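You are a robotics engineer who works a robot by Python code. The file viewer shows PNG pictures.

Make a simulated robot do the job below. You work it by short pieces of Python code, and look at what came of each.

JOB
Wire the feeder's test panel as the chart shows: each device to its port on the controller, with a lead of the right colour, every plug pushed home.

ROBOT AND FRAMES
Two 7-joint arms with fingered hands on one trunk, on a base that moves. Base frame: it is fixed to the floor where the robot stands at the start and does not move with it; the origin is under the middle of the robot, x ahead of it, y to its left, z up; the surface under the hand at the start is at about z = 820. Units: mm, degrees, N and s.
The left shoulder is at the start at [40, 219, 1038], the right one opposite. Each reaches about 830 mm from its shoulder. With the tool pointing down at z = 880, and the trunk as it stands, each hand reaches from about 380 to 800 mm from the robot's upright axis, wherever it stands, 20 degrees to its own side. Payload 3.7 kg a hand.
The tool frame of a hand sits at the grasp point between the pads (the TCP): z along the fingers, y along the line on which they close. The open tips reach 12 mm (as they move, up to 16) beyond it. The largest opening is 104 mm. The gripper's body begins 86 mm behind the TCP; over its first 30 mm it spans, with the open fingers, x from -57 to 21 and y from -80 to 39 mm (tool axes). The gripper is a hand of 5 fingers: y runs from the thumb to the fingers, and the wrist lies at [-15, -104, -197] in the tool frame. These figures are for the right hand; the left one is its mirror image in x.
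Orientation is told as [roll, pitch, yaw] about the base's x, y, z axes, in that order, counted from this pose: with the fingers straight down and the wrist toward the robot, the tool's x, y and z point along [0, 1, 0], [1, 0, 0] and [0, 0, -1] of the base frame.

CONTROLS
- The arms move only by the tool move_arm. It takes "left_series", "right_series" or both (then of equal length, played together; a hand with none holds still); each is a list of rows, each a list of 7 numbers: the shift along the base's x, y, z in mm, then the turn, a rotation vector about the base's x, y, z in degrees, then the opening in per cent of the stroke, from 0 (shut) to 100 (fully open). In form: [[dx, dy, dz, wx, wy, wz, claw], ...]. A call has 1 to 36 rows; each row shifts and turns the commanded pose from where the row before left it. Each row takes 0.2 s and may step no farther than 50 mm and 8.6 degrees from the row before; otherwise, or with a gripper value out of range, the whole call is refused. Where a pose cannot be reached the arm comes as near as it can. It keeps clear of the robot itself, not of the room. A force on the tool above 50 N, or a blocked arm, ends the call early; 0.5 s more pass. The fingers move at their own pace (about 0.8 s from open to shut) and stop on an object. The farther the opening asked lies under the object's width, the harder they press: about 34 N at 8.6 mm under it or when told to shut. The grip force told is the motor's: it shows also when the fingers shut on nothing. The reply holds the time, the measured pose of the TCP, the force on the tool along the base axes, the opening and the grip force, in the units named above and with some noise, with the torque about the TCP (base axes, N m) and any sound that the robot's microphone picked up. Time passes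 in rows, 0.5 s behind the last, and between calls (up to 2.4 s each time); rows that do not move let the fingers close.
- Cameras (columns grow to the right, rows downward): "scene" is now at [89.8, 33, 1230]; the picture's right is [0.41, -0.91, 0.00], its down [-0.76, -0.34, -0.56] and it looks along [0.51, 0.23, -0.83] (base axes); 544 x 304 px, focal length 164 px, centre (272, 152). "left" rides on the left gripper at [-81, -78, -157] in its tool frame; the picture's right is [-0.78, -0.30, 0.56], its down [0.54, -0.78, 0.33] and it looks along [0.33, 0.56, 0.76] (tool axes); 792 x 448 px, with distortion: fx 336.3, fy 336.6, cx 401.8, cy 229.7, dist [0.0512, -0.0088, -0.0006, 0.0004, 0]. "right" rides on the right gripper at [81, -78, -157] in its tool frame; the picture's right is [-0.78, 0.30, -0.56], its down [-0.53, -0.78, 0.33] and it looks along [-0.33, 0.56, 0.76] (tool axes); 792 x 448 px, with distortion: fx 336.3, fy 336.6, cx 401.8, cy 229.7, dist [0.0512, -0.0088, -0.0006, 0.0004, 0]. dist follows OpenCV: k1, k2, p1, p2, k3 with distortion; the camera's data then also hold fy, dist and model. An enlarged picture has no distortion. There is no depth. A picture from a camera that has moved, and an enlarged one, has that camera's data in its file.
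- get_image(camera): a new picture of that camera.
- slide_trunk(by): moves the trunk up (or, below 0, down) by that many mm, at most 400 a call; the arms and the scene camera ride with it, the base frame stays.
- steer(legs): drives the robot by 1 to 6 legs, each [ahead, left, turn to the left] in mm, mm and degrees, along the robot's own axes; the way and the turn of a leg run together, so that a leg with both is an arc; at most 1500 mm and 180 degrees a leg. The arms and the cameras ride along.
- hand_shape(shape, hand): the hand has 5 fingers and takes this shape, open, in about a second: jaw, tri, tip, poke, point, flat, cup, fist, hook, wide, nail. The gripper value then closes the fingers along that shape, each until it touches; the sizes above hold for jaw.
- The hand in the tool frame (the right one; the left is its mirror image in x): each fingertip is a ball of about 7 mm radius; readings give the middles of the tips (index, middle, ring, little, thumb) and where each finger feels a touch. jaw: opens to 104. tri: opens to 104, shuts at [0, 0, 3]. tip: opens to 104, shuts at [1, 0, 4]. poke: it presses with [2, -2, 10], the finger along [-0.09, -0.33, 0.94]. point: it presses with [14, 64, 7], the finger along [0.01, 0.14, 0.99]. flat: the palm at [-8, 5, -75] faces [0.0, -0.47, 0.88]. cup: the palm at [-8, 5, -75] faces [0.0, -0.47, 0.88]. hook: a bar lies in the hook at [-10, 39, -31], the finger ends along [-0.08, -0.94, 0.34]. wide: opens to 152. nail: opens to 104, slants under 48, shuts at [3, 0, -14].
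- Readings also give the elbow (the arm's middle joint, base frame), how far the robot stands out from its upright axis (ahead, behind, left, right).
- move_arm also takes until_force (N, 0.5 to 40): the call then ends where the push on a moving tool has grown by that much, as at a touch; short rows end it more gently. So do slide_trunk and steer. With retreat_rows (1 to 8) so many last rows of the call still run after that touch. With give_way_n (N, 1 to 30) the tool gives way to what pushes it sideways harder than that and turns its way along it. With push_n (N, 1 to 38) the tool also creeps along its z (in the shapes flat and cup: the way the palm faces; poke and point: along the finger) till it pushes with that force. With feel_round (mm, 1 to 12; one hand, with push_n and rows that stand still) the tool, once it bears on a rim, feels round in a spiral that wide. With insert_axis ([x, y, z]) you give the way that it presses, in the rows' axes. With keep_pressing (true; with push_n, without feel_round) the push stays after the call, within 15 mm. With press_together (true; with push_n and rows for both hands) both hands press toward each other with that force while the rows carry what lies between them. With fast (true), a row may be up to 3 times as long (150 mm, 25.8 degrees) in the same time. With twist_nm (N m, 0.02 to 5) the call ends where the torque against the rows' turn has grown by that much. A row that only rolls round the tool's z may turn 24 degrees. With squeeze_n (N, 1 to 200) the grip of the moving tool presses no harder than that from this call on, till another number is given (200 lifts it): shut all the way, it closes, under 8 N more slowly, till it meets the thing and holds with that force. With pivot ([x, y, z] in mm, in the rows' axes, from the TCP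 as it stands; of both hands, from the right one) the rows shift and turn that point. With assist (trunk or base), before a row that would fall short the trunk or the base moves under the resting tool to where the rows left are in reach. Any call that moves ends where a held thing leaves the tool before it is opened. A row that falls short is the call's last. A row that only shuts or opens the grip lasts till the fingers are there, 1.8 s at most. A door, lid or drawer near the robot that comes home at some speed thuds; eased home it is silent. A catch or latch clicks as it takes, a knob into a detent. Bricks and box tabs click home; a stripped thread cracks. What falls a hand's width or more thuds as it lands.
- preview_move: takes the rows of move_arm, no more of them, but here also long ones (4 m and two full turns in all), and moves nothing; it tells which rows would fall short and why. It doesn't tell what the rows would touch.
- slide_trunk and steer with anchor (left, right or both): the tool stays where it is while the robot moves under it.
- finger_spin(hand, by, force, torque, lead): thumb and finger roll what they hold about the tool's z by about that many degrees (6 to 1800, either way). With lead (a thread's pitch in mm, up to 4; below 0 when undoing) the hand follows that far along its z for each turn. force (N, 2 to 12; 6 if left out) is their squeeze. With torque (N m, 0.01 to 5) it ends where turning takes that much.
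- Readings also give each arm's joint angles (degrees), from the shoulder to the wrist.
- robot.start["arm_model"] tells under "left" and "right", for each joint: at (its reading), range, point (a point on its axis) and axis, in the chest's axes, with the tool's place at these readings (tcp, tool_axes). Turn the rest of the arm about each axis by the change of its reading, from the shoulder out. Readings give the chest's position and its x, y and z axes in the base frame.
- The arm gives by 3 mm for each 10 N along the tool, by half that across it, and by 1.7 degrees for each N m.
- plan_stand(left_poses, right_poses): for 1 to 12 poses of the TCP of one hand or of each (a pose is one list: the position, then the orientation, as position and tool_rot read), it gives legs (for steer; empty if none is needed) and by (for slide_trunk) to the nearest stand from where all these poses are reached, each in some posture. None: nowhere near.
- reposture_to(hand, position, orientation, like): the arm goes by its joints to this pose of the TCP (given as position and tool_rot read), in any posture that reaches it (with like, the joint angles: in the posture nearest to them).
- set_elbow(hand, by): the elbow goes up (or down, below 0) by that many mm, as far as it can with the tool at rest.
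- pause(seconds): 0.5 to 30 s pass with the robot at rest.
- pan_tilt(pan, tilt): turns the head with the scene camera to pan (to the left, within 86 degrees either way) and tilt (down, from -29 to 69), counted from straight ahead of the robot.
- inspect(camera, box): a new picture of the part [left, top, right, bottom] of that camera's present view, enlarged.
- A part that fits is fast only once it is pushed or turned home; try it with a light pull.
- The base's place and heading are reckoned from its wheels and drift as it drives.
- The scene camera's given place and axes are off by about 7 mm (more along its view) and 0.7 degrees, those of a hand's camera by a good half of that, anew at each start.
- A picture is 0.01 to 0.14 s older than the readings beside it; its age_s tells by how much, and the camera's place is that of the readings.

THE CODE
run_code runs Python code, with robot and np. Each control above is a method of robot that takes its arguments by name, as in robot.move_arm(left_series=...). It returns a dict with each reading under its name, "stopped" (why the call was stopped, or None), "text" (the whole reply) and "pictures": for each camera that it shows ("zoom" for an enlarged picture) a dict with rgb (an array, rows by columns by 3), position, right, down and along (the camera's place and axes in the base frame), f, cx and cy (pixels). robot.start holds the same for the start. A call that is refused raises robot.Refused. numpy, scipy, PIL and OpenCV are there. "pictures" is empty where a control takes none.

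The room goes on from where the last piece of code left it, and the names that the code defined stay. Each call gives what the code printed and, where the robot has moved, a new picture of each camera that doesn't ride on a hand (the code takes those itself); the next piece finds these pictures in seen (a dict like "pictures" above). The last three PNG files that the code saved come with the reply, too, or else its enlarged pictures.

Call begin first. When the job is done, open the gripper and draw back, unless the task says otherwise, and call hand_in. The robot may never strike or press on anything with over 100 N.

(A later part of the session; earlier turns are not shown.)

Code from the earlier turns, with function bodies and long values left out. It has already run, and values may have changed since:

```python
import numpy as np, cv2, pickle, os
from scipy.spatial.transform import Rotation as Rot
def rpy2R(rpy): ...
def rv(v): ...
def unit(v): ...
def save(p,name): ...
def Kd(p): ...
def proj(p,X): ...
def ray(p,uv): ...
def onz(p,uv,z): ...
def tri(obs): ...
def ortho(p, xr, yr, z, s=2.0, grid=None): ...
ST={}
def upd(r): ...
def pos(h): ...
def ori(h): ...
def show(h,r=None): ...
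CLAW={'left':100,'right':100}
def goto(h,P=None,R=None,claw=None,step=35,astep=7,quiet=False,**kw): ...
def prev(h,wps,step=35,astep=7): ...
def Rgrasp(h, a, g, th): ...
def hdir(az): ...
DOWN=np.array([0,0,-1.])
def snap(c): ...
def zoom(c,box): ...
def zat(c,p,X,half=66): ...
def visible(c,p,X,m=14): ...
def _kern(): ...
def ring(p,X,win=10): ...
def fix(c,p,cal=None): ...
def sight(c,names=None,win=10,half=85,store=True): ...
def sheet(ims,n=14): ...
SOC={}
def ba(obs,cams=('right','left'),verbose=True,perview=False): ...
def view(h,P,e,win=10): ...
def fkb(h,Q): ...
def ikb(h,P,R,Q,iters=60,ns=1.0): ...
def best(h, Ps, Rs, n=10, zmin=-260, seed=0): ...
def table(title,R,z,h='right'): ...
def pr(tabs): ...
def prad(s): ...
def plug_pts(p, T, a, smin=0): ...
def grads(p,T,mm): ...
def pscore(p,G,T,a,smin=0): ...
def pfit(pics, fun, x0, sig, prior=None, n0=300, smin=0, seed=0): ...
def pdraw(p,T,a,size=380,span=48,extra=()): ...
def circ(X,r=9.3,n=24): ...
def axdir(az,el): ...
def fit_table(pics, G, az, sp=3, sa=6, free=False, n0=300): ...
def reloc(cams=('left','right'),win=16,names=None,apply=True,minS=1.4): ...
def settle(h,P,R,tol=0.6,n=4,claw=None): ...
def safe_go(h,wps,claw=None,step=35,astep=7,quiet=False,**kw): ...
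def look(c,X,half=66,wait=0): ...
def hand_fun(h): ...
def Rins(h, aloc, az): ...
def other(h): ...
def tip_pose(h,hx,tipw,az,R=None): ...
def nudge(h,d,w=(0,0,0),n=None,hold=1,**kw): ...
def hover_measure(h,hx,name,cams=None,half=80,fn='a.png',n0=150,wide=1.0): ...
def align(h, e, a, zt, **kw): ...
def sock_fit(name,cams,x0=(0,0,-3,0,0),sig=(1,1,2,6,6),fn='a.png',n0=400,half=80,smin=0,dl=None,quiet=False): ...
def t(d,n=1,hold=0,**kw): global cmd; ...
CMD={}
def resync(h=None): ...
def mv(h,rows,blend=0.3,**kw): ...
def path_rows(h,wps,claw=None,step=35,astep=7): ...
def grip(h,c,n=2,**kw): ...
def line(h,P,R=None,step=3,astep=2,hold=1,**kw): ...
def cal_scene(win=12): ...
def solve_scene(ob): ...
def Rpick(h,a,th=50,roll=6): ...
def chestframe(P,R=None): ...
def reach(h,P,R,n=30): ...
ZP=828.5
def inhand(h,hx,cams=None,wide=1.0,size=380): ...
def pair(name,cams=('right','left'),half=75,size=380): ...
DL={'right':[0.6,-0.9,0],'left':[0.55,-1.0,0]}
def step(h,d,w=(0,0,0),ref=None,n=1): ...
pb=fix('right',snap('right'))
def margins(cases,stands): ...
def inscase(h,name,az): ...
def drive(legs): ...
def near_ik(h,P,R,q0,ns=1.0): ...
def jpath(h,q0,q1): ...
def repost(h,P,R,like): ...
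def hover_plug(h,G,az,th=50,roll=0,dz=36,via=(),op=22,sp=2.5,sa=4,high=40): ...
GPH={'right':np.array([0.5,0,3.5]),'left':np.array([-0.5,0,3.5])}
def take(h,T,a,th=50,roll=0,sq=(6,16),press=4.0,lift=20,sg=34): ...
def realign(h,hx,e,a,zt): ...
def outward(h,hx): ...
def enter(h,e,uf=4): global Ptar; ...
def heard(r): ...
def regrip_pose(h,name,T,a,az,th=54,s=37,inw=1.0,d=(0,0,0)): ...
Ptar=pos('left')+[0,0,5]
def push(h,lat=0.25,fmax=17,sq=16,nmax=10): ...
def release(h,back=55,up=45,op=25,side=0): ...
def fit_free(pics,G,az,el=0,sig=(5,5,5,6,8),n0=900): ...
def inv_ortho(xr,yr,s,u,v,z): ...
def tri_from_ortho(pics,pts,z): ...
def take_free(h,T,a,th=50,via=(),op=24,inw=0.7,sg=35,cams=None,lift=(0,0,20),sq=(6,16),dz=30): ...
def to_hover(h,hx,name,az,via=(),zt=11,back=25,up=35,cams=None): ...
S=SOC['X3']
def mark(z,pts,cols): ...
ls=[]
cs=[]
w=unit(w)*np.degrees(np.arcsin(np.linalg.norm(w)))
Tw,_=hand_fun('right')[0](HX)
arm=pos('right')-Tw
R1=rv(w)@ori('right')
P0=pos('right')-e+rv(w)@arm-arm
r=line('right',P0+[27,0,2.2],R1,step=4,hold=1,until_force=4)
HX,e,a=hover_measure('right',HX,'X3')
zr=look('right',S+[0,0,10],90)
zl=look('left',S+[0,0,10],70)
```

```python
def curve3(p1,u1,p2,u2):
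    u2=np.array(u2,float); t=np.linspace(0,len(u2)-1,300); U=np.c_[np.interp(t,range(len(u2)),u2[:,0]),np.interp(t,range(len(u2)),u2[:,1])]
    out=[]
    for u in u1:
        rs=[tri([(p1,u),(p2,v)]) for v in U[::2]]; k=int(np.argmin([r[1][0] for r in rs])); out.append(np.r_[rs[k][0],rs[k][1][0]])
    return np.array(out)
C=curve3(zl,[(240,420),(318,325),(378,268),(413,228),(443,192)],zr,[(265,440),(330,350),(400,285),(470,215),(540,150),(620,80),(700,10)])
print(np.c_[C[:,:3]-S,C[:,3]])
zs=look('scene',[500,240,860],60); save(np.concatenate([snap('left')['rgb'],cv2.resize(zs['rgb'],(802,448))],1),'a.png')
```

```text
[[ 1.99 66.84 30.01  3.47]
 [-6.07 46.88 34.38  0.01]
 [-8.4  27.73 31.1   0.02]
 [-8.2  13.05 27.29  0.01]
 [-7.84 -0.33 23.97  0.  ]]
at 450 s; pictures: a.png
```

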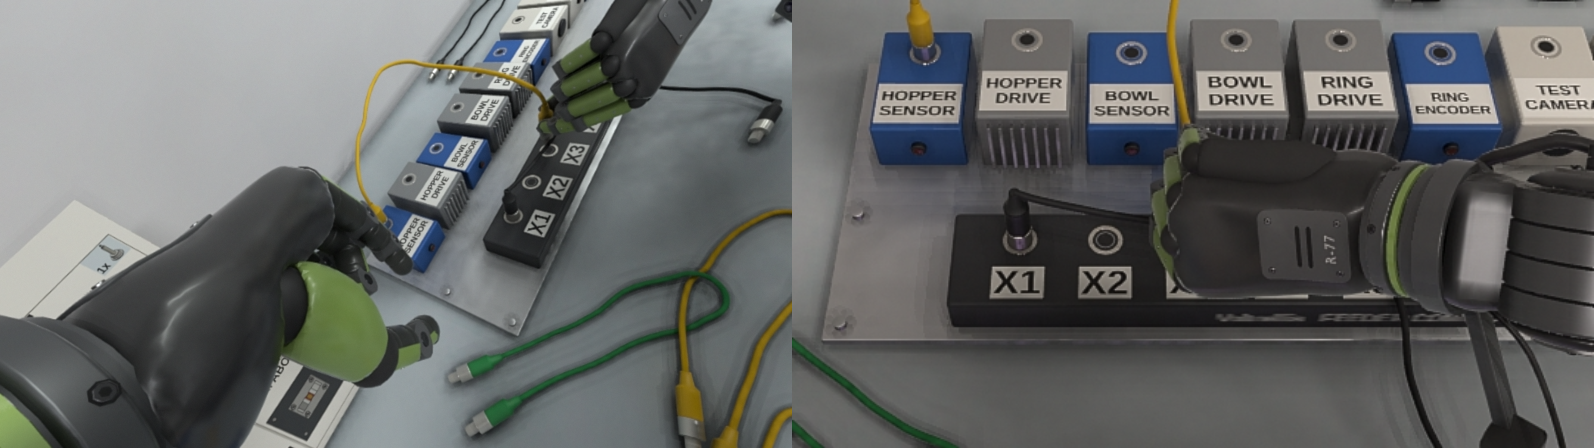

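```python
P0=pos('right')-e
line('right',P0+[6,0,20],step=4,hold=0); line('right',P0+[6,0,36],step=6,hold=2)
line('right',P0+[-32,0,36],step=8,hold=0); line('right',P0+[-32,0,4],step=6,hold=1)
r=line('right',P0+[2,0,4],step=5,hold=0); r=line('right',P0+[0,0,6],step=2,hold=1)
HX,e,a=hover_measure('right',HX,'X3'); print(outward('right',HX))
```

```text
ring right 2.96 [-3.38  0.6   0.  ]
  ring left 2.01 [-2.63  2.42  0.  ]
  hx [ 4.75 -1.15  3.04 57.73 -2.14] score 101 tip-socket [1.12 0.55 2.94] axis [-0.01 -0.03 -1.  ]
(np.float64(-2.6612470554019123), np.float64(37.54764893170314))
at 458 s; pictures: scene, a.png
```

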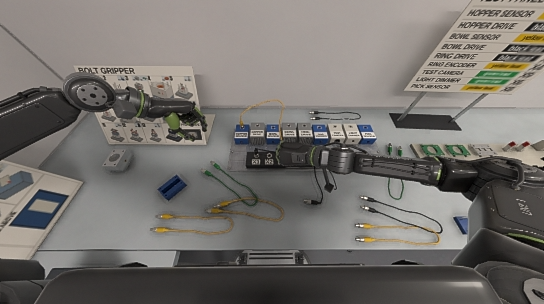

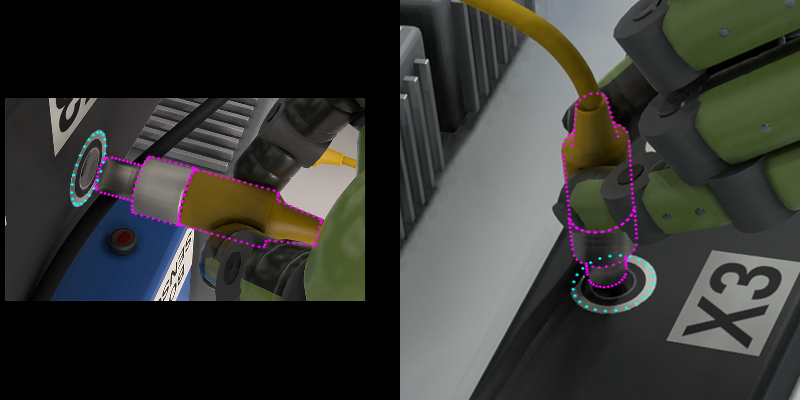

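```python
enter('right',e)
zr=look('right',S+[0,0,8],60); zl=look('left',S+[0,0,8],45)
save(np.concatenate([mark(zr,[],[]),mark(zl,[],[])],1),'a.png')
```

```text
above [-0.38  0.45  2.94] 9.1
  entered [-0.28  0.05 -3.26] stopped True [0.6, 0.5, 0.2] 9.1 16.0
at 461 s; pictures: scene, a.png
```

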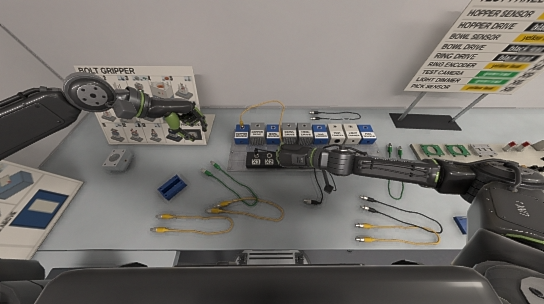

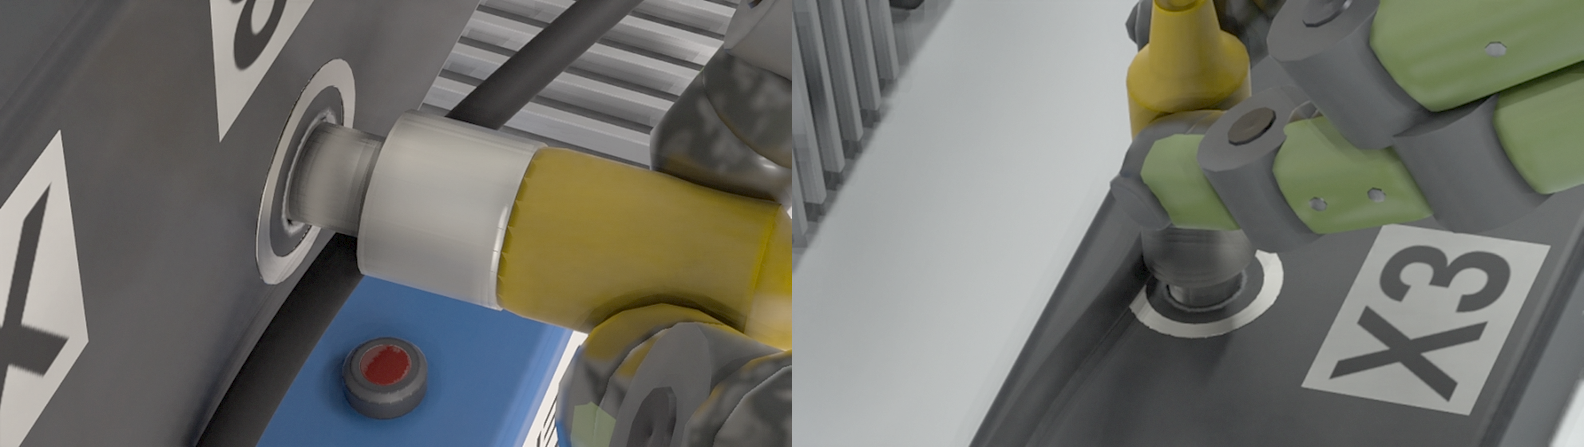

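```python
ok=push('right')
if ok: release('right')
upd(robot.pause(seconds=0.6))
ims=pair('X3',('right','left'),half=50,size=330)
save(np.concatenate(ims,1),'a.png')
```

```text
push -4.6:3.2(0.5,-0.3) -5.1:4.3(0.6,0.4) -6.9:6.4(0.5,0.2) -7.6:8.6(0.8,0.1) -7.9:10.6(0.8,-0.5) -11.5:9.2(1.3,-0.1) ['heard: snap'] | w 9.1 
  seat force [-0.54, 0.26, 10.67]
  unloaded [-1.49, 0.22, 4.97] 
  clear [0.8, 0.5, 0.0]
at 474 s; pictures: scene, a.png
```

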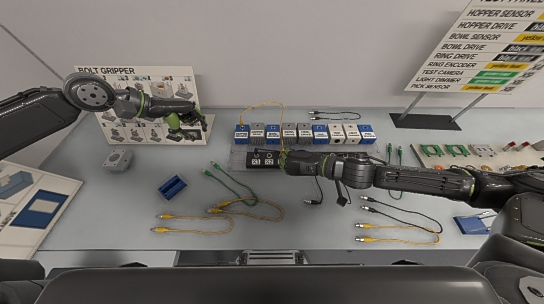

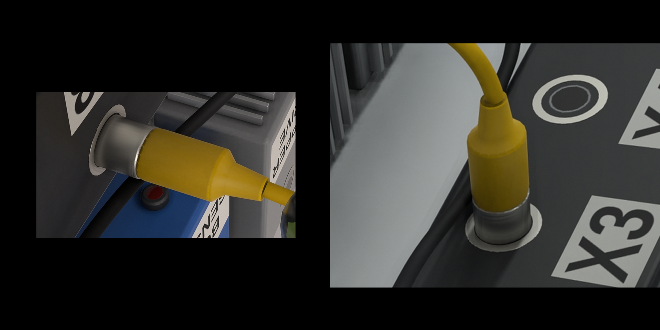

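```python
safe_go('right',[(pos('right')+[-25,-25,50],None),([440,60,1050],rpy2R([25,-10,35]))],quiet=True)
upd(robot.pause(seconds=0.8))
pl=fix('left',snap('left')); pr_=fix('right',snap('right')); zs=look('scene',[500,240,880],80)
save(np.concatenate([pl['rgb'],pr_['rgb']],1),'a.png'); save(cv2.resize(zs['rgb'],None,fx=1.5,fy=1.5,interpolation=cv2.INTER_CUBIC),'b.png')
```

```text
at 478 s; pictures: scene, a.png, b.png
```

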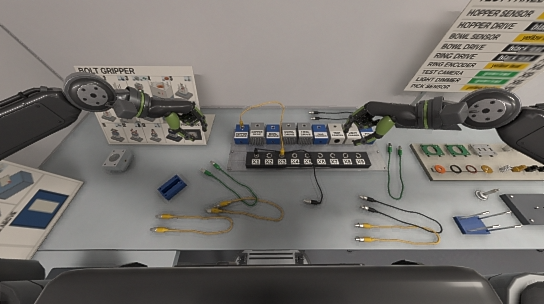

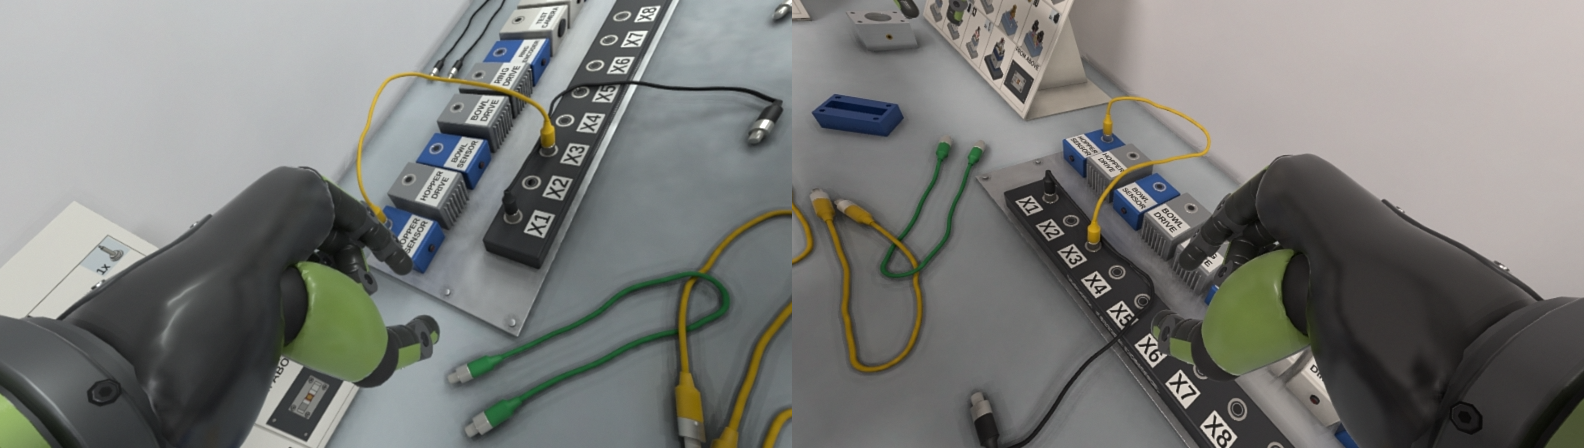

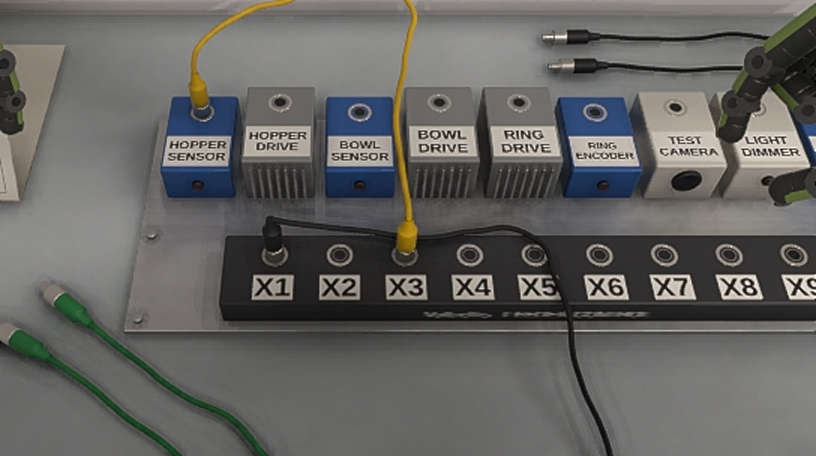

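```python
C=curve3(pl,[(547,120),(530,100),(490,85),(450,80),(410,74),(380,90),(365,135),(360,175),(370,205)],pr_,[(302,225),(310,200),(335,170),(365,161),(400,157),(417,148),(414,130),(390,115),(350,102),(325,99),(316,112)])
print(C.round(0))
G0=[325,130,ZP]; zs=look('scene',G0,45); zr=look('right',G0,70); zl=look('left',G0,60)
save(np.concatenate([ortho(z,(280,400),(70,200),ZP,3,20) for z in (zs,zl,zr)],1),'a.png')
```

```text
[[492. 239. 899.   0.]
 [506. 245. 929.   0.]
 [544. 255. 951.   0.]
 [548. 306. 997.   0.]
 [602. 302. 995.   0.]
 [694. 282. 947.   0.]
 [646. 361. 955.   0.]
 [625. 404. 942.   0.]
 [706. 387. 816.   0.]]
at 478 s; pictures: a.png
```

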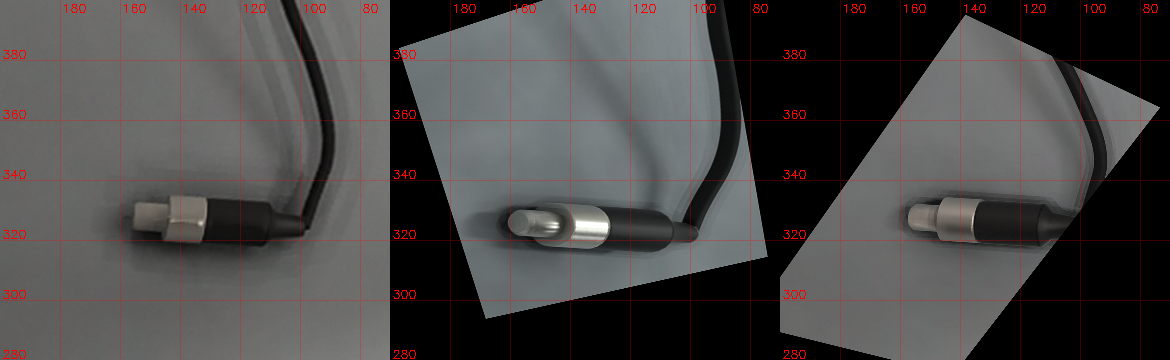

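```python
T,a,x,s=fit_table([zs,zl,zr],[325,124],86); print(x,s)
Rp=Rpick('right',a,50,0); Pg=T-34*a-Rp@GPH['right']
print(prev('right',[(Pg+[-15,0,76],Rp),(Pg+[-15,0,36],Rp),(Pg,Rp)])['text'].split('\n')[0]); reach('right',Pg,Rp)
margins([('black','right',Pg,Rp),('y6a','right',[290,440,831],Rpick('right',hdir(110),50,0)),('g5','right',[440,510,831],Rpick('right',hdir(60),50,0)),('y7','right',[237,620,831],Rpick('right',hdir(90),50,0)),('y7 L B','left',[237,620,831],Rgrasp('left',hdir(90),DOWN,-50)),('y7 L A','left',[237,620,831],Rgrasp('left',hdir(90),DOWN,50)),('y7 L vert','left',[237,620,831],rpy2R([0,0,0])),('b2','right',[350,-60,831],Rpick('right',hdir(75),50,0)),('y3','right',[240,-25,831],Rpick('right',hdir(90),50,0))],[(0,0,0),(-60,0,0),(-120,0,0),(-120,60,0),(-180,0,0),(-120,-200,0)])
```

```text
[325.69 122.79  86.56] 147.12867482889266
right hand would fall short: row 4, 5, 6 (row 4: joint 4 at its end (1 is at the shoulder); short by 34.0 mm and 7.0 degrees; another posture of the arm reaches the last pose; with assist the robot looks for a place from which the rows are in reach)
margin 5 q [-39.  21.   4. 139.  38. -49.  30.] elbow [ -66. -100.  948.] wrist [213. -13. 972.]
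stand (ahead,left,up)           (0, 0, 0)    (-60, 0, 0)   (-120, 0, 0)  (-120, 60, 0)   (-180, 0, 0) (-120, -200, 0)
black                             4 (j4 139)       11 (j4 132)       20 (j4 123)       23 (j4 120)       30 (j4 113)        0 (j4 117)
y6a                               0 (j4 116)              -        0 (j4 99)       37 (j4 106)       35 (j4 87)              -
g5                                1 (j4 77)        2 (j4 67)        3 (j4 53)       16 (j4 69)              -              -
y7                                      -              -              -        1 (j4 82)              -              -
y7 L B                                  -        3 (j4 140)       11 (j4 132)       11 (j4 132)       21 (j4 122)       29 (j4 114)
y7 L A                           14 (j4 115)       13 (j4 103)       12 (j4 89)       13 (j4 88)       11 (j4 73)       13 (j4 78)
y7 L vert                         3 (j4 140)        9 (j4 134)       17 (j4 126)       11 (j4 132)       27 (j4 116)       48 (j4 93)
b2                               18 (j4 125)       23 (j4 120)       31 (j4 112)       40 (j4 103)       40 (j4 103)       17 (j4 126)
y3                               13 (j4 130)       16 (j4 127)       20 (j4 123)       29 (j4 114)       27 (j4 116)        6 (j4 137)
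at 478 s; pictures: scene
```

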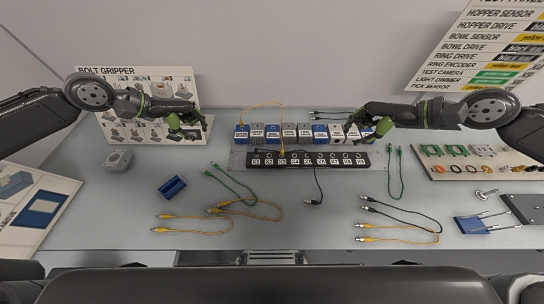

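```python
drive([[-110,0,0]])
T,a,im=hover_plug('right',[325.7,122.8],86.5,sp=3.5)
take('right',T,a)
HX,ims=inhand('right',[0,0.3,4.5,50,0],cams=['right','left'])
save(np.concatenate([im]+ims,1),'a.png')
```

```text
drive None [-76.5, 238.2, 4.9] []
plug [324.9  122.44  85.78] score 65 q [49.4, 72.6, -90.0, 132.7, 2.9, -35.1, 121.7] elbow [94.3, -265.4, 1113.4]
touch at [325.1 119.  831.5] rel [0.47 0.18 0.64] True [None, None, None, None, [-4.7, -20.9, 11.3]]
pressed [325.7 119.1 833.1] F [0.1, -1.1, 5.0] [[-4.0, 15.5, 11.2], None, None, None, [-3.8, -17.7, 10.8]]
closed 6 16.1 5.4 [[0.5, 8.8, 4.4], None, None, None, [-1.3, -9.9, 5.8]] [-1.0, -0.6, 4.3]
closed 16 14.3 16.4 [[5.3, 7.1, 3.7], None, None, None, [1.0, -8.0, 4.7]] [-0.8, -0.6, 3.6]
lifted 0.1 4.5 [1.2, 8.6, 5.1] [-0.5, -8.6, 3.6] stopped in row 5 (right hand): the held thing left the tool; the commanded pose is now the measured one
in hand [-1.88 -0.5   2.31 55.98  0.09] score 31 outward -0.1 held at 31.2 w 0.1 gf 15.6
at 497 s; pictures: scene, a.png
```

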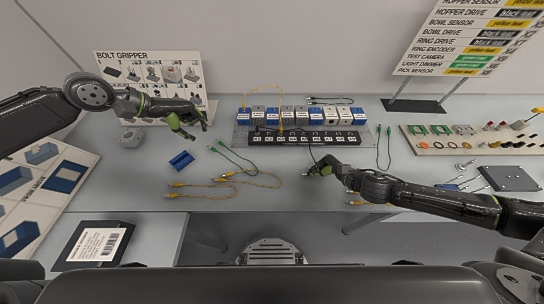

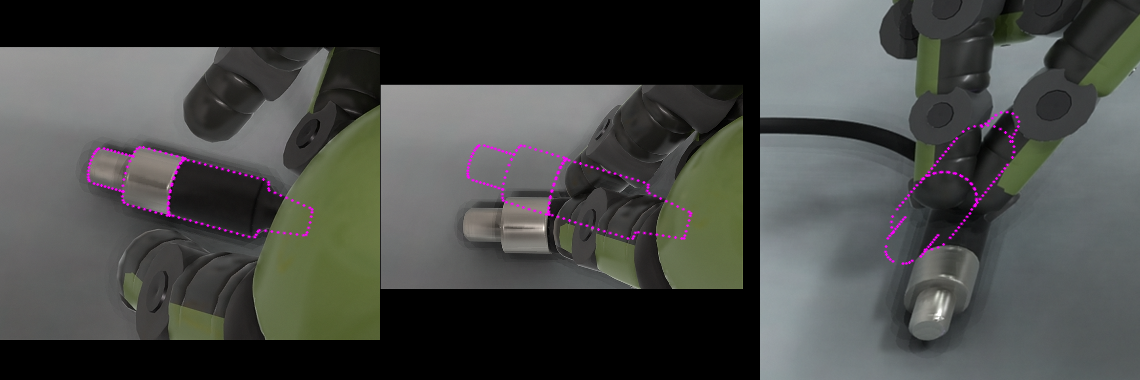

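```python
def take(h,T,a,th=50,roll=0,sq=(5,9),press=7.0,lift=20,sg=34,after=14):
    Rp=Rpick(h,a,th,roll); Pg=T-sg*a-Rp@GPH[h]
    line(h,Pg+[0,0,19],Rp,step=8,astep=3,hold=0)
    line(h,Pg+[0,0,9],Rp,step=5,astep=3,hold=0)
    r=line(h,Pg+[0,0,-7],Rp,step=2.5,hold=0,until_force=2.5)
    print('touch at',pos(h),'rel',pos(h)-Pg,bool(r['stopped']),'rot err',Rot.from_matrix(ori(h)@Rp.T).as_rotvec(degrees=True))
    if pos(h)[2]-Pg[2]>4: raise RuntimeError('touched too early')
    for k in range(6):
        r=grip(h,CLAW[h],n=2); F=r[h+'_mean force'][2]
        if F>press-1.0: break
        nudge(h,[0,0,-min(2.0,0.5*(press-F))],n=1,hold=0,blend=0)
    print('pressed',pos(h)-Pg,'F %.1f'%F,r.get(h+'_touch'))
    for q in sq:
        r=grip(h,0,n=4,squeeze_n=q); print('closed',q,r[h+'_grip_width'],r[h+'_gripper_force'],r.get(h+'_touch'),r[h+'_mean force'])
    r=nudge(h,[0,0,lift],n=max(2,int(lift/4)),hold=1); print('lifted',r[h+'_grip_width'],r[h+'_gripper_force'],r[h+'_fingertips'][0],r[h+'_fingertips'][4],r['stopped'] or '')
    if r['stopped'] or r[h+'_grip_width']<3: return False
    if after: r=grip(h,0,n=3,squeeze_n=after); print('firm',r[h+'_grip_width'],r[h+'_gripper_force'],r.get(h+'_touch'))
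    return True
grip('right',22)
T,a,im=hover_plug('right',[324,122.5],90,sp=4,sa=7,high=0)
ok=take('right',T,a)
HX,ims=inhand('right',[0,0.3,4.5,50,0],cams=['right','left'])
save(np.concatenate([im]+ims,1),'a.png')
```

```text
plug [323.88 122.53 100.18] score 65 q [49.4, 73.4, -89.4, 131.7, 6.0, -31.0, 117.0] elbow [93.2, -265.0, 1118.2]
touch at [323.8 119.  832.2] rel [-0.73  0.04  1.34] True rot err [0.08 0.12 0.22]
pressed [-0.63  0.14  1.14] F 6.7 [[-5.5, 19.1, 10.5], None, None, None, [-4.7, -20.8, 11.0]]
closed 5 8.4 5.2 [[-1.8, 8.4, 6.8], None, None, None, [0.6, -10.3, 4.3]] [0.58, -0.64, 6.59]
closed 9 6.4 9.3 [[-0.5, 7.2, 7.0], None, None, None, [0.2, -9.5, 4.9]] [-0.09, -0.83, 6.33]
lifted 4.5 3.6 [0.5, 9.6, 3.9] [1.0, -14.0, 3.1] 
firm 5.4 6.0 [[0.5, 5.0, 4.3], None, None, None, [0.4, -8.6, 3.7]]
in hand [-0.34 -1.24  7.74 48.83 -2.2 ] score 76 outward 3.9 held at 35.9 w 5.4 gf 6.4
at 513 s; pictures: scene, a.png
```

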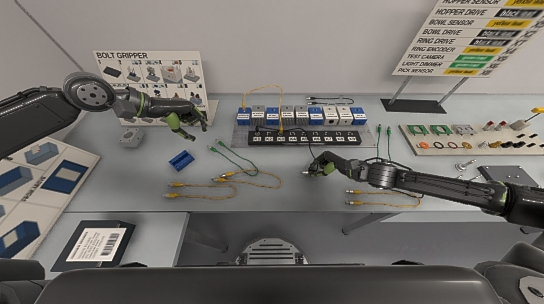

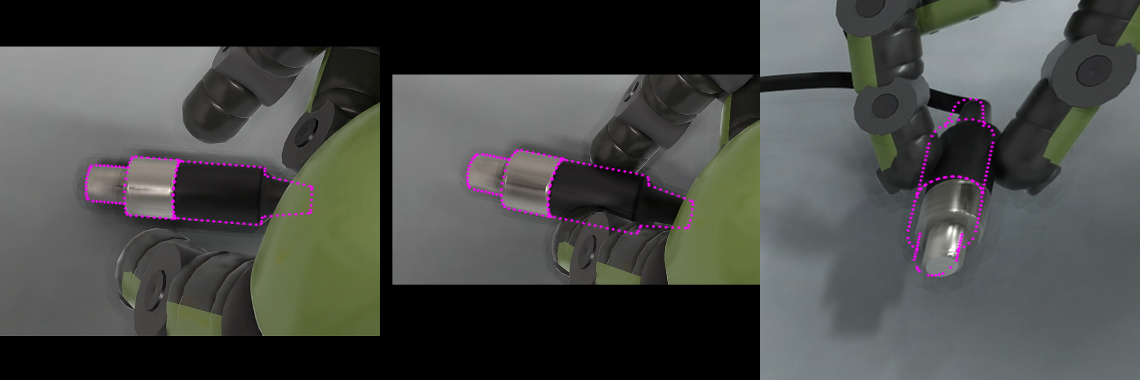

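```python
Tl,al=hand_fun('right')[1](HX); Ri=Rins('right',al,48)
safe_go('right',[([335,120,900],None),([390,120,990],Ri)],step=20,astep=6)
drive([[110,0,0]])
IM=reloc(cams=('left',),win=7)
P,R=tip_pose('right',HX,SOC['D2']+[0,0,11],48)
safe_go('right',[([570,250,1030],R),(P+[-8,-5,110],R)],step=20)
upd(robot.pause(seconds=0.4))
HX,ims=inhand('right',HX,cams=['right','left'],wide=1.3,size=300)
pl=snap('left'); save(np.concatenate([pl['rgb'],np.concatenate([np.concatenate(ims,1),np.zeros((148,600,3),np.uint8)],0)],1),'a.png')
```

```text
right t 518.8 P [389.7, 118.8, 990.5] rpy [-48.9, -2.5, 136.5] F [0.3, 0.4, 0.4] T [-0.01, 0.02, 0.06] w 6.7 gf 6.6 q [108.1, 62.9, -124.0, 105.5, -20.1, 44.4, 32.1] 
   > right_touch: [[0.9, 7.0, 3.8], -, -, -, [0.8, -8.1, 3.0]]
   > right joints allow a turn about the tool's z of: [70.0, -180.0]
   elbow [160.1, -236.4, 1223.6]
drive None [35.4, 246.3, 5.2] []
left [-2.14  1.55  0.  ] 14
reloc [-2.17  1.75 -0.06] n 13 res 0.5207222527190988
right t 524.9 P [606.3, 346.6, 1036.9] rpy [-49.0, -2.3, 136.3] F [-0.1, 0.2, -0.3] T [0.02, 0.0, -0.02] w 6.7 gf 6.4 q [103.1, 21.8, -114.8, 73.7, -11.1, 39.7, 42.1] 
   > right_touch: [[1.1, 6.4, 4.5], -, -, -, [1.3, -8.0, 2.3]]
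   > right joints allow a turn about the tool's z of: [190.0, -220.0]
   elbow [395.7, -43.0, 1244.9]
Traceback (most recent call last):
  File "code87", line 8, in <module>
    upd(robot.pause(seconds=0.4))
        ~~~~~~~~~~~^^^^^^^^^^^^^
Refused: 0.4 is not a number from 0.5 to 30
at 525 s; pictures: scene, 1076_zoom.png, 1077_zoom.png, 1078_zoom.png
```

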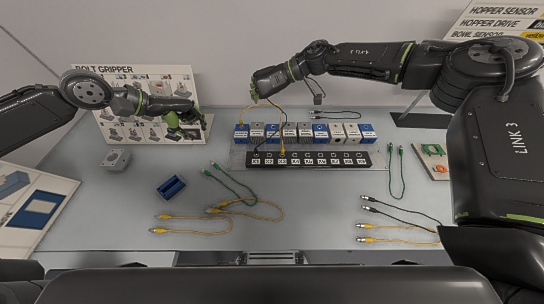

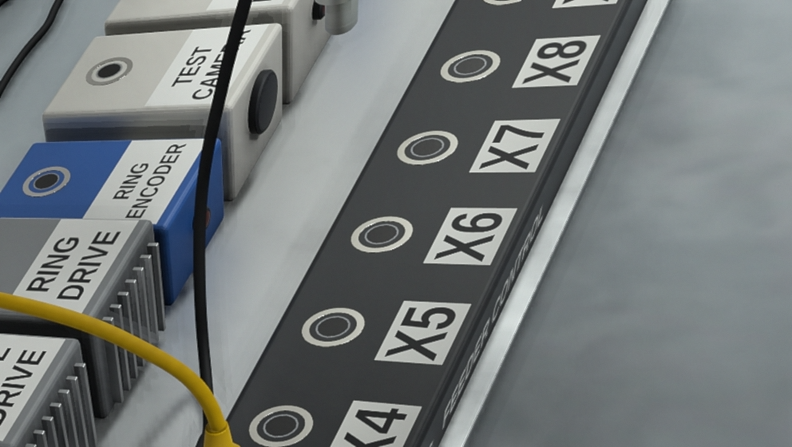

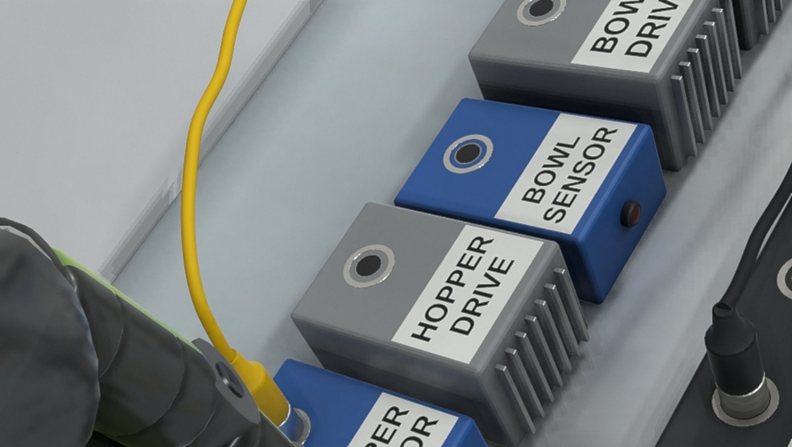

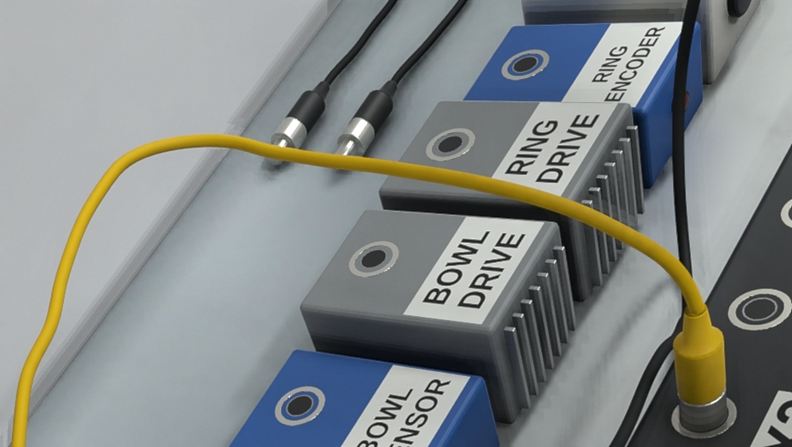

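```python
def viewinfo(h,P,e,X):
    R=rpy2R(e); sg=1 if h=='right' else -1
    C=np.asarray(P)+R@[81*sg,-78,-157]; W=np.asarray(P)+R@[-15*sg,-104,-197]
    p=dict(position=C,right=R@[-0.78,0.30*sg,-0.56*sg],down=R@[-0.53*sg,-0.78,0.33],along=R@[-0.33*sg,0.56,0.76],f=336.3,cx=401.8,cy=229.7,rgb=np.zeros((448,792,3)))
    d=C-X; print(P,e,'cam',C.round(0),'wrist',W.round(0),'px',proj(p,X)[0].round(0),'vis',visible(h,p,X,25),'az %.0f el %.0f dist %.0f'%(np.degrees(np.arctan2(d[1],d[0])),np.degrees(np.arctan2(d[2],np.hypot(*d[:2]))),np.linalg.norm(d)),prev(h,[(P,R)])['text'].split('\n')[0][:60])
X=SOC['D2']+[0,0,20]
viewinfo('left',pos('left').round(0),[-15,-5,-35],X)
for P,e in [([560,500,1020],[-15,-5,-50]),([570,510,1000],[-10,-15,-55]),([560,520,990],[-5,-15,-45]),([570,520,1010],[5,-15,-45])]: viewinfo('left',P,e,X)
pl=fix('left',snap('left')); ps=fix('scene',snap('scene'))
HX,ims=inhand('right',HX,cams=['right'],wide=1.3,size=448)
save(np.concatenate([pl['rgb']]+ims,1),'a.png')
print(tri([(pb,(0,0)),(pb,(1,1))])[0] if False else '', 'board top right, if x=660/700:',[ (lambda v:ps['position']+v*(xx-ps['position'][0])/v[0])(ray(ps,(191,66))[0]).round(0) for xx in (620,660,700)],'bottom right',onz(ps,[(203,145)],820))
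```

```text
[ 441.  500. 1020.] [-15, -5, -35] cam [ 343.  522. 1185.] wrist [ 380.  622. 1197.] px [401. 168.] vis True az 149 el 42 dist 434 every row is in reach
[560, 500, 1020] [-15, -5, -50] cam [ 472.  547. 1185.] wrist [ 533.  634. 1197.] px [445. 201.] vis True az 128 el 50 dist 377 every row is in reach
[570, 510, 1000] [-10, -15, -55] cam [ 459.  577. 1143.] wrist [ 524.  661. 1158.] px [461. 205.] vis True az 126 el 42 dist 369 every row is in reach
[560, 520, 990] [-5, -15, -45] cam [ 429.  556. 1128.] wrist [ 476.  649. 1151.] px [487. 176.] vis True az 134 el 40 dist 361 every row is in reach
[570, 520, 1010] [5, -15, -45] cam [ 423.  534. 1134.] wrist [ 461.  626. 1174.] px [522. 168.] vis True az 138 el 42 dist 357 every row is in reach
in hand [-0.26 -1.22  7.26 49.91 -2.  ] score 59 outward 3.6 held at 35.6 w 6.7 gf 6.2
 board top right, if x=660/700: [array([ 620.,  540., 1120.]), array([ 660.,  564., 1098.]), array([ 700.,  588., 1075.])] bottom right [[537.9  581.11 820.  ]]
at 525 s; pictures: scene, a.png
```

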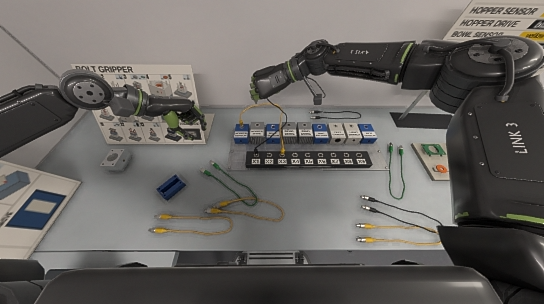

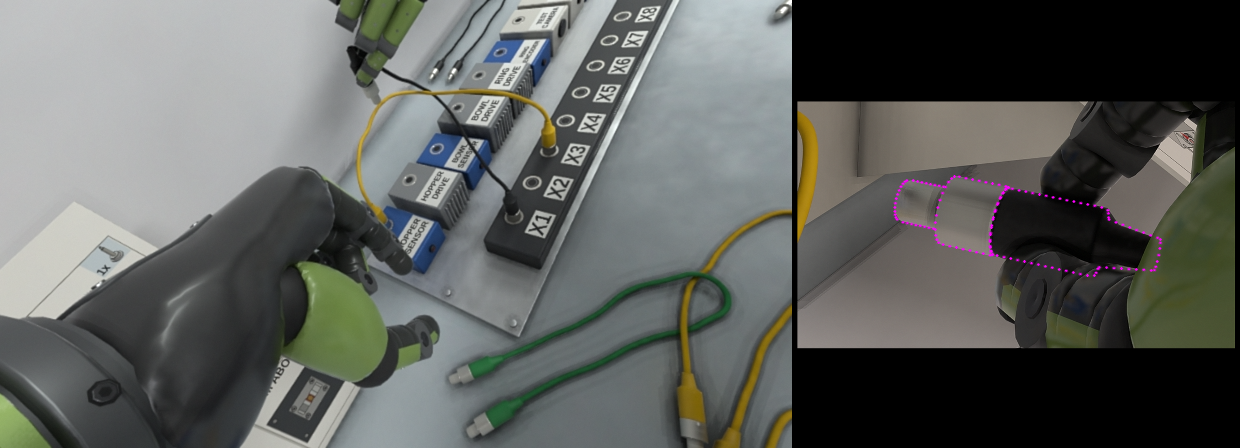

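```python
safe_go('left',[([550,515,1005],rpy2R([-10,-15,-52]))],claw=10,quiet=True)
P,R=tip_pose('right',HX,SOC['D2']+[0,0,11],45)
r=line('right',P+[-8,-5,25],R,step=8,hold=0,until_force=4); print(r['stopped'],r['right_wrist_force'])
r=line('right',P,R,step=5,hold=1); print(r['right_wrist_force'])
HX,e,a=hover_measure('right',HX,'D2',wide=1.4); print('outward %.1f held at %.1f'%outward('right',HX),ST['right_grip_width'],ST['right_gripper_force'])
```

```text
None [-0.1, -0.1, 0.1]
[0.0, 0.7, 0.4]
  weak ring right 0.37 [1.18 2.4  0.  ]
  ring left 2.73 [ 0.47 -0.69  0.  ]
  hx [-1.86 -1.54  4.52 49.71 -1.97] score 80 tip-socket [ 0.17 -0.81 12.34] axis [ 0.01 -0.   -1.  ]
outward 2.5 held at 32.6 6.7 6.1
at 533 s; pictures: scene, a.png
```

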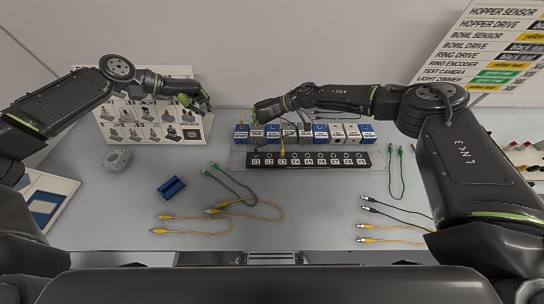

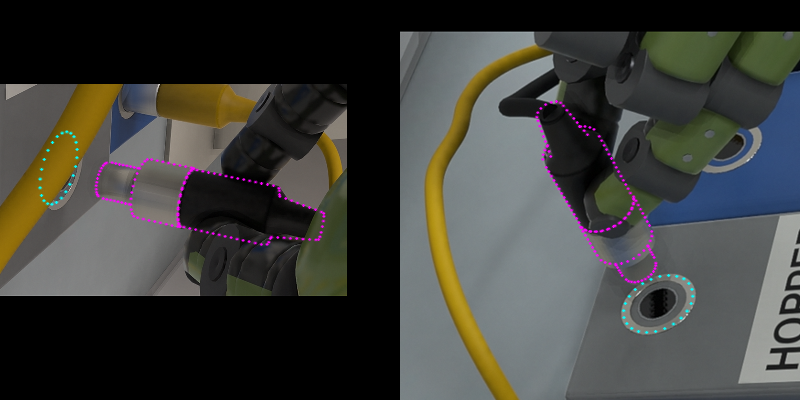

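```python
def hover_measure(h,hx,name,cams=None,half=80,fn='a.png',n0=150,wide=1.0,minS=0.3,win=5):
    cams=cams or [h,other(h)]
    upd(robot.pause(seconds=0.5))
    fun,loc=hand_fun(h); T0,a0=fun(np.array(hx,float)); S=SOC[name]; pics=[]; dl={}; txt=''
    for c in cams:
        z=look(c,0.5*(S+T0-45*a0),half if c!='scene' else 45)
        Xn,s,im=ring(z,S,win=win if c!='scene' else 9); d=Xn-S
        txt+='  ring %s %.2f %s'%(c,s,d[:2])
        if s<minS: txt+=' WEAK'; d=d*0
        z=dict(z); z['position']=z['position']-d; pics.append(z); dl[c]=d
    print(txt); DL.update(dl)
    def f2(x):
        T,a=fun(x); return T-dl.get(h,0),a
    pri=np.array([3,2.0,3,8,3])*wide if len(cams)>1 else np.array([2,0.5,2,6,2])*wide
    x,s=pfit(pics,f2,hx,np.array([1.5,1,1.5,3,2])*wide,prior=pri,n0=int(n0*wide**2))
    T,a=f2(x); print('  hx',x,'score %.0f'%s,'tip-socket',T-S,'axis',a)
    LAST[:]=[pdraw(z,T,a,360,span=48,extra=[circ(S)]) for z in pics]
    save(np.concatenate(LAST,1),fn)
    return x,T-S,a
LAST=[]
realign('right',HX,e,a,7)
HX,e,a=hover_measure('right',HX,'D2')
```

```text
ring right 0.28 [ 5.11 -0.67] WEAK  ring left 1.93 [ 0.41 -0.74]
  hx [ 0.66 -2.69  6.43 49.33 -1.61] score 89 tip-socket [ 0.4  -0.19  4.35] axis [ 0.01  0.01 -1.  ]
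at 535 s; pictures: scene, a.png
```

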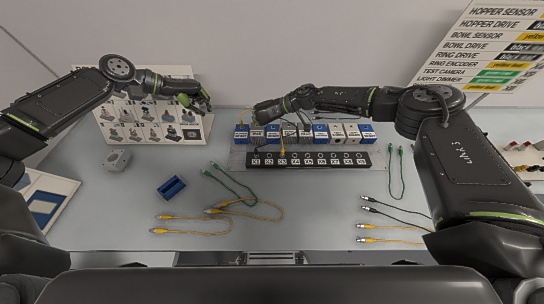

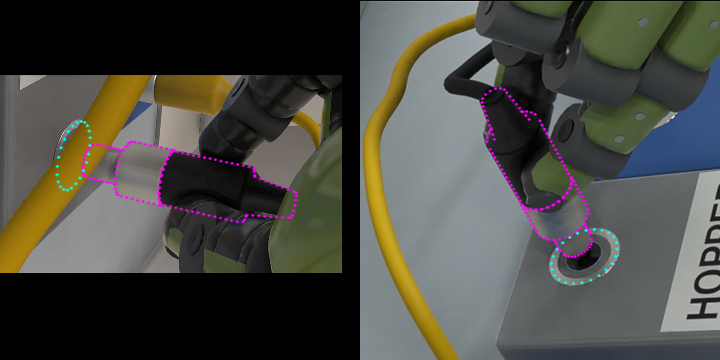

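```python
grip('right',0,n=1,squeeze_n=11)
d=enter('right',e)
r=step('right',[0,0,-2])
T,a=sock_fit('D2',['right','left'],x0=(0,0,-5,0,0),sig=(0.7,0.7,2,4,4),smin=5,dl=DL,n0=200)
```

```text
above [-0.5   0.01  3.65] 5.4
  entered [-0.2   1.11 -5.05] stopped True [0.3, 0.6, 1.1] 4.3 5.0
d [ 0.  0. -2.] -> [ 0.2   0.51 -5.05] F [-0.13, 0.17, 2.42] w 5.5 gf 11.3 [0.4, 9.9, 4.0] [1.7, -13.1, 2.9] 
  tip-socket [-0.2   0.52 -3.25] lean x,y [-0.84  0.31] score 68
at 540 s; pictures: scene, a.png
```

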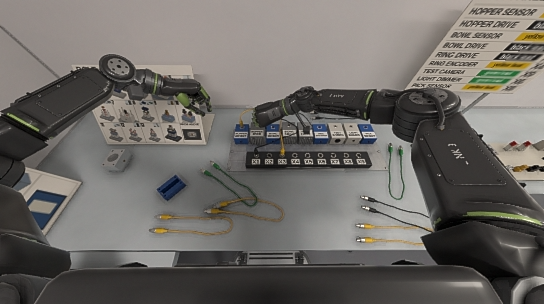

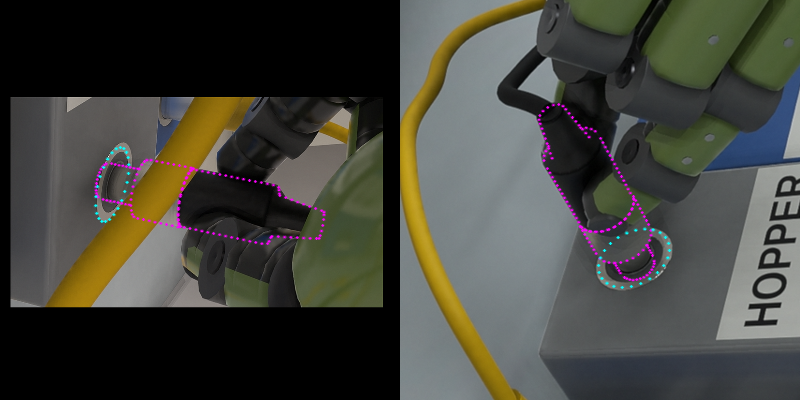

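```python
def recentre(h,name,op=21,inw=0.8,s=36,cams=None,fn='a.png',pre=5.0):
    global Ptar
    cams=cams or [h,other(h)]
    y=ori(h)[:,1].copy(); y[2]=0; y=unit(y); f=ori(h)[:,2].copy(); f[2]=0; f=unit(f)
    for k in range(4):
        r=grip(h,0,n=2); F=r[h+'_mean force'][2]
        if F>pre-0.7: break
        nudge(h,[0,0,-1.5],n=1,hold=0,blend=0)
    print('  pre-push %.1f N at %.1f'%(F,(pos(h)-Ptar)[2]))
    if F>1: nudge(h,[0,0,0.6*F],n=1,hold=1,blend=0)
    grip(h,op); resync(h); upd(robot.pause(seconds=0.5))
    T,a=sock_fit(name,cams,x0=(0,0,-5,0,0),sig=(0.6,0.6,1.3,4,4),smin=5,dl=DL,n0=250,fn=fn)
    if (T-SOC[name])[2]>-2.5 or a[2]>-0.96: raise RuntimeError('plug not standing in the socket')
    G=T-s*a+DL[h]*0; R=ori(h)
    # the hand's own offset against the map, from the grip before the release
    P=G+HOFF[h]-R@GPH[h]+inw*f
    print('  regrip shift f %.1f y %.1f z %.1f'%((P-pos(h))@f,(P-pos(h))@y,(P-pos(h))[2]))
    if np.linalg.norm(P-pos(h))>12: raise RuntimeError('large shift')
    line(h,P,R,step=2.5,hold=1)
    for q in (6,16): r=grip(h,0,n=3,squeeze_n=q)
    print('  closed',r[h+'_grip_width'],r[h+'_gripper_force'],r.get(h+'_touch'),r[h+'_mean force'])
    lean=-a[:2]/-a[2]; Ptar=pos(h)+[0,0,5]
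    nudge(h,np.r_[-lean*(s-5),-0.5],n=2,hold=1,blend=0)
HOFF={'right':np.array([0.,0,0]),'left':np.zeros(3)}
# offset between the map and where the hand's readings put the held plug
Tw,aw=hand_fun('right')[0](HX); print(HX,DL)
recentre('right','D2')
HXt,ims=inhand('right',[0.5,0,3.5,50,0],cams=['right','left'],wide=1.3,size=360); save(np.concatenate(ims,1),'b.png')
```

```text
[ 0.66 -2.69  6.43 49.33 -1.61] {'right': array([ 0., -0.,  0.]), 'left': array([ 0.41, -0.74,  0.  ])}
  pre-push 5.3 N at -6.4
  tip-socket [ 0.25 -0.18 -5.89] lean x,y [-0.88  1.81] score 75
  regrip shift f 3.9 y -1.6 z 0.4
  closed 8.7 16.1 [[1.2, 7.1, 4.3], None, None, None, [-0.8, -7.5, 3.8]] [-0.58, -0.19, 0.41]
in hand [ 1.2  -0.08  1.66 49.17  0.54] score 72 outward -2.3 held at 34.0 w 8.9 gf 16.2
at 551 s; pictures: scene, a.png, b.png
```

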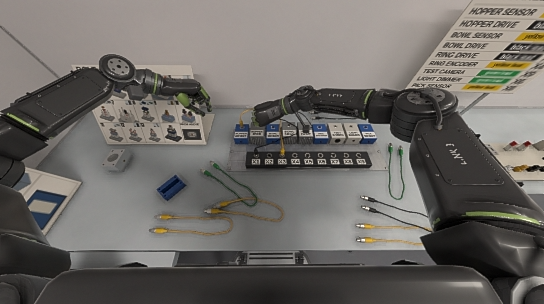

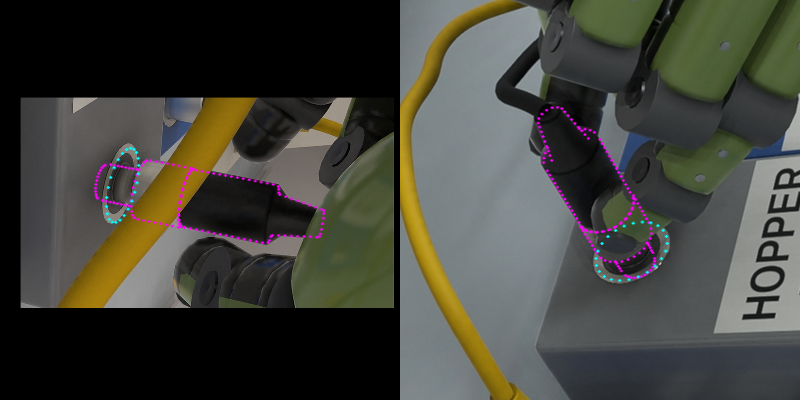

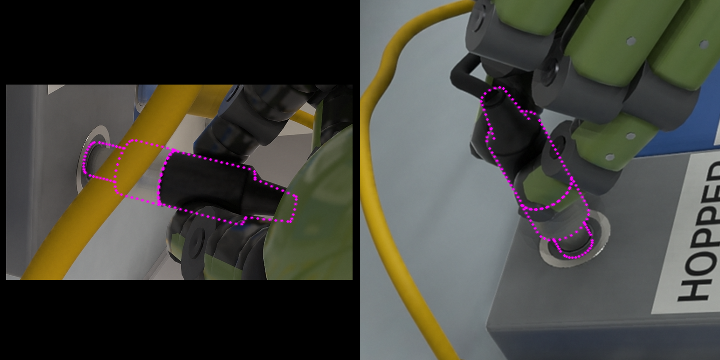

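```python
def release(h,back=60,up=50,op=26,side=0,uf=3):
    y=ori(h)[:,1].copy(); y[2]=0; y=unit(y); f=ori(h)[:,2].copy(); f[2]=0; f=unit(f)
    r=nudge(h,[0,0,-1],n=1,hold=2,blend=0); F1=r[h+'_mean force']
    d=pos(h)-CMD[h][0]; r=nudge(h,d*[1,1,0.9]+[0,0,2],n=2,hold=2,blend=0); print('  seat force',F1,'unloaded',r[h+'_mean force'],heard(r) or '')
    r=grip(h,op); resync(h)
    r=line(h,CMD[h][0]-22*f+[0,0,7],step=5,hold=0,until_force=uf)
    if not r['stopped']: r=line(h,CMD[h][0]-(back-22)*f+[0,0,up-7]+side*y,step=5,hold=0,until_force=uf)
    print('  clear',r[h+'_wrist_force'],r['stopped'] or '',heard(r) or '')
    return not r['stopped']
ok=push('right')
if ok: release('right',back=70,up=70)
upd(robot.pause(seconds=0.6))
ims=pair('D2',('right','left'),half=50,size=300)
pl=snap('left'); save(np.concatenate([pl['rgb'],np.concatenate([np.concatenate(ims,1),np.zeros((148,600,3),np.uint8)],0)],1),'a.png')
```

```text
push -6.4:3.4(-0.9,-0.5) -8.1:4.5(-0.5,-0.8) -9.9:7.0(-0.1,-0.6) -10.5:9.0(0.0,-0.6) -11.6:11.0(-0.1,0.0) -15.3:9.6(0.2,-0.4) ['heard: snap'] | w 8.8 
  seat force [-0.56, 0.6, 9.64] unloaded [0.0, -1.79, 1.84] 
  clear [-1.0, -1.0, 0.3]
at 565 s; pictures: scene, a.png
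```

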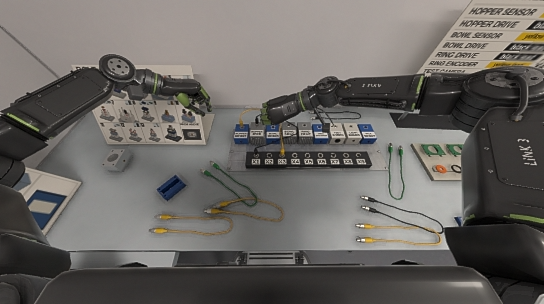

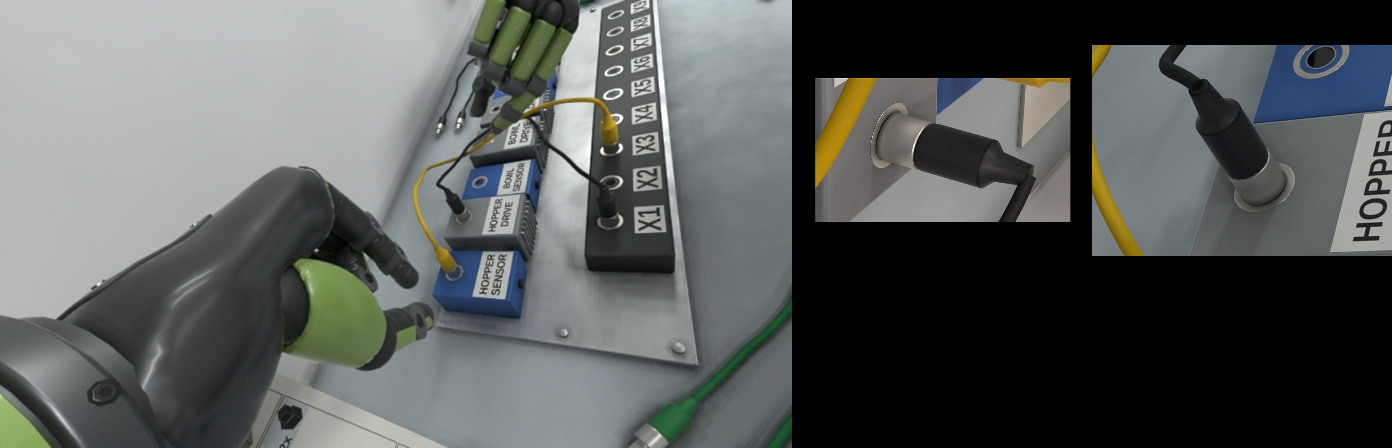

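```python
r=line('right',CMD['right'][0]+[-25,-40,70],step=5,hold=0,until_force=3); print(r['stopped'])
def survey(X=(540,200,880),half=75,fn='a.png'):
    upd(robot.pause(seconds=0.6))
    pl=fix('left',snap('left')); pr_=fix('right',snap('right')); zs=look('scene',X,half)
    row=np.concatenate([pl['rgb'],pr_['rgb']],1); save(row,fn); save(cv2.resize(zs['rgb'],None,fx=1.5,fy=1.5,interpolation=cv2.INTER_CUBIC),'b.png')
    return pl,pr_,zs
safe_go('right',[([500,30,1050],rpy2R([25,-10,40]))],quiet=True); print(ST['right_joint angles'])
pl,pr_,zs=survey()
```

```text
None
[131.9, 75.4, -136.1, 105.9, -41.4, 43.1, 156.9]
at 573 s; pictures: scene, a.png, b.png
```

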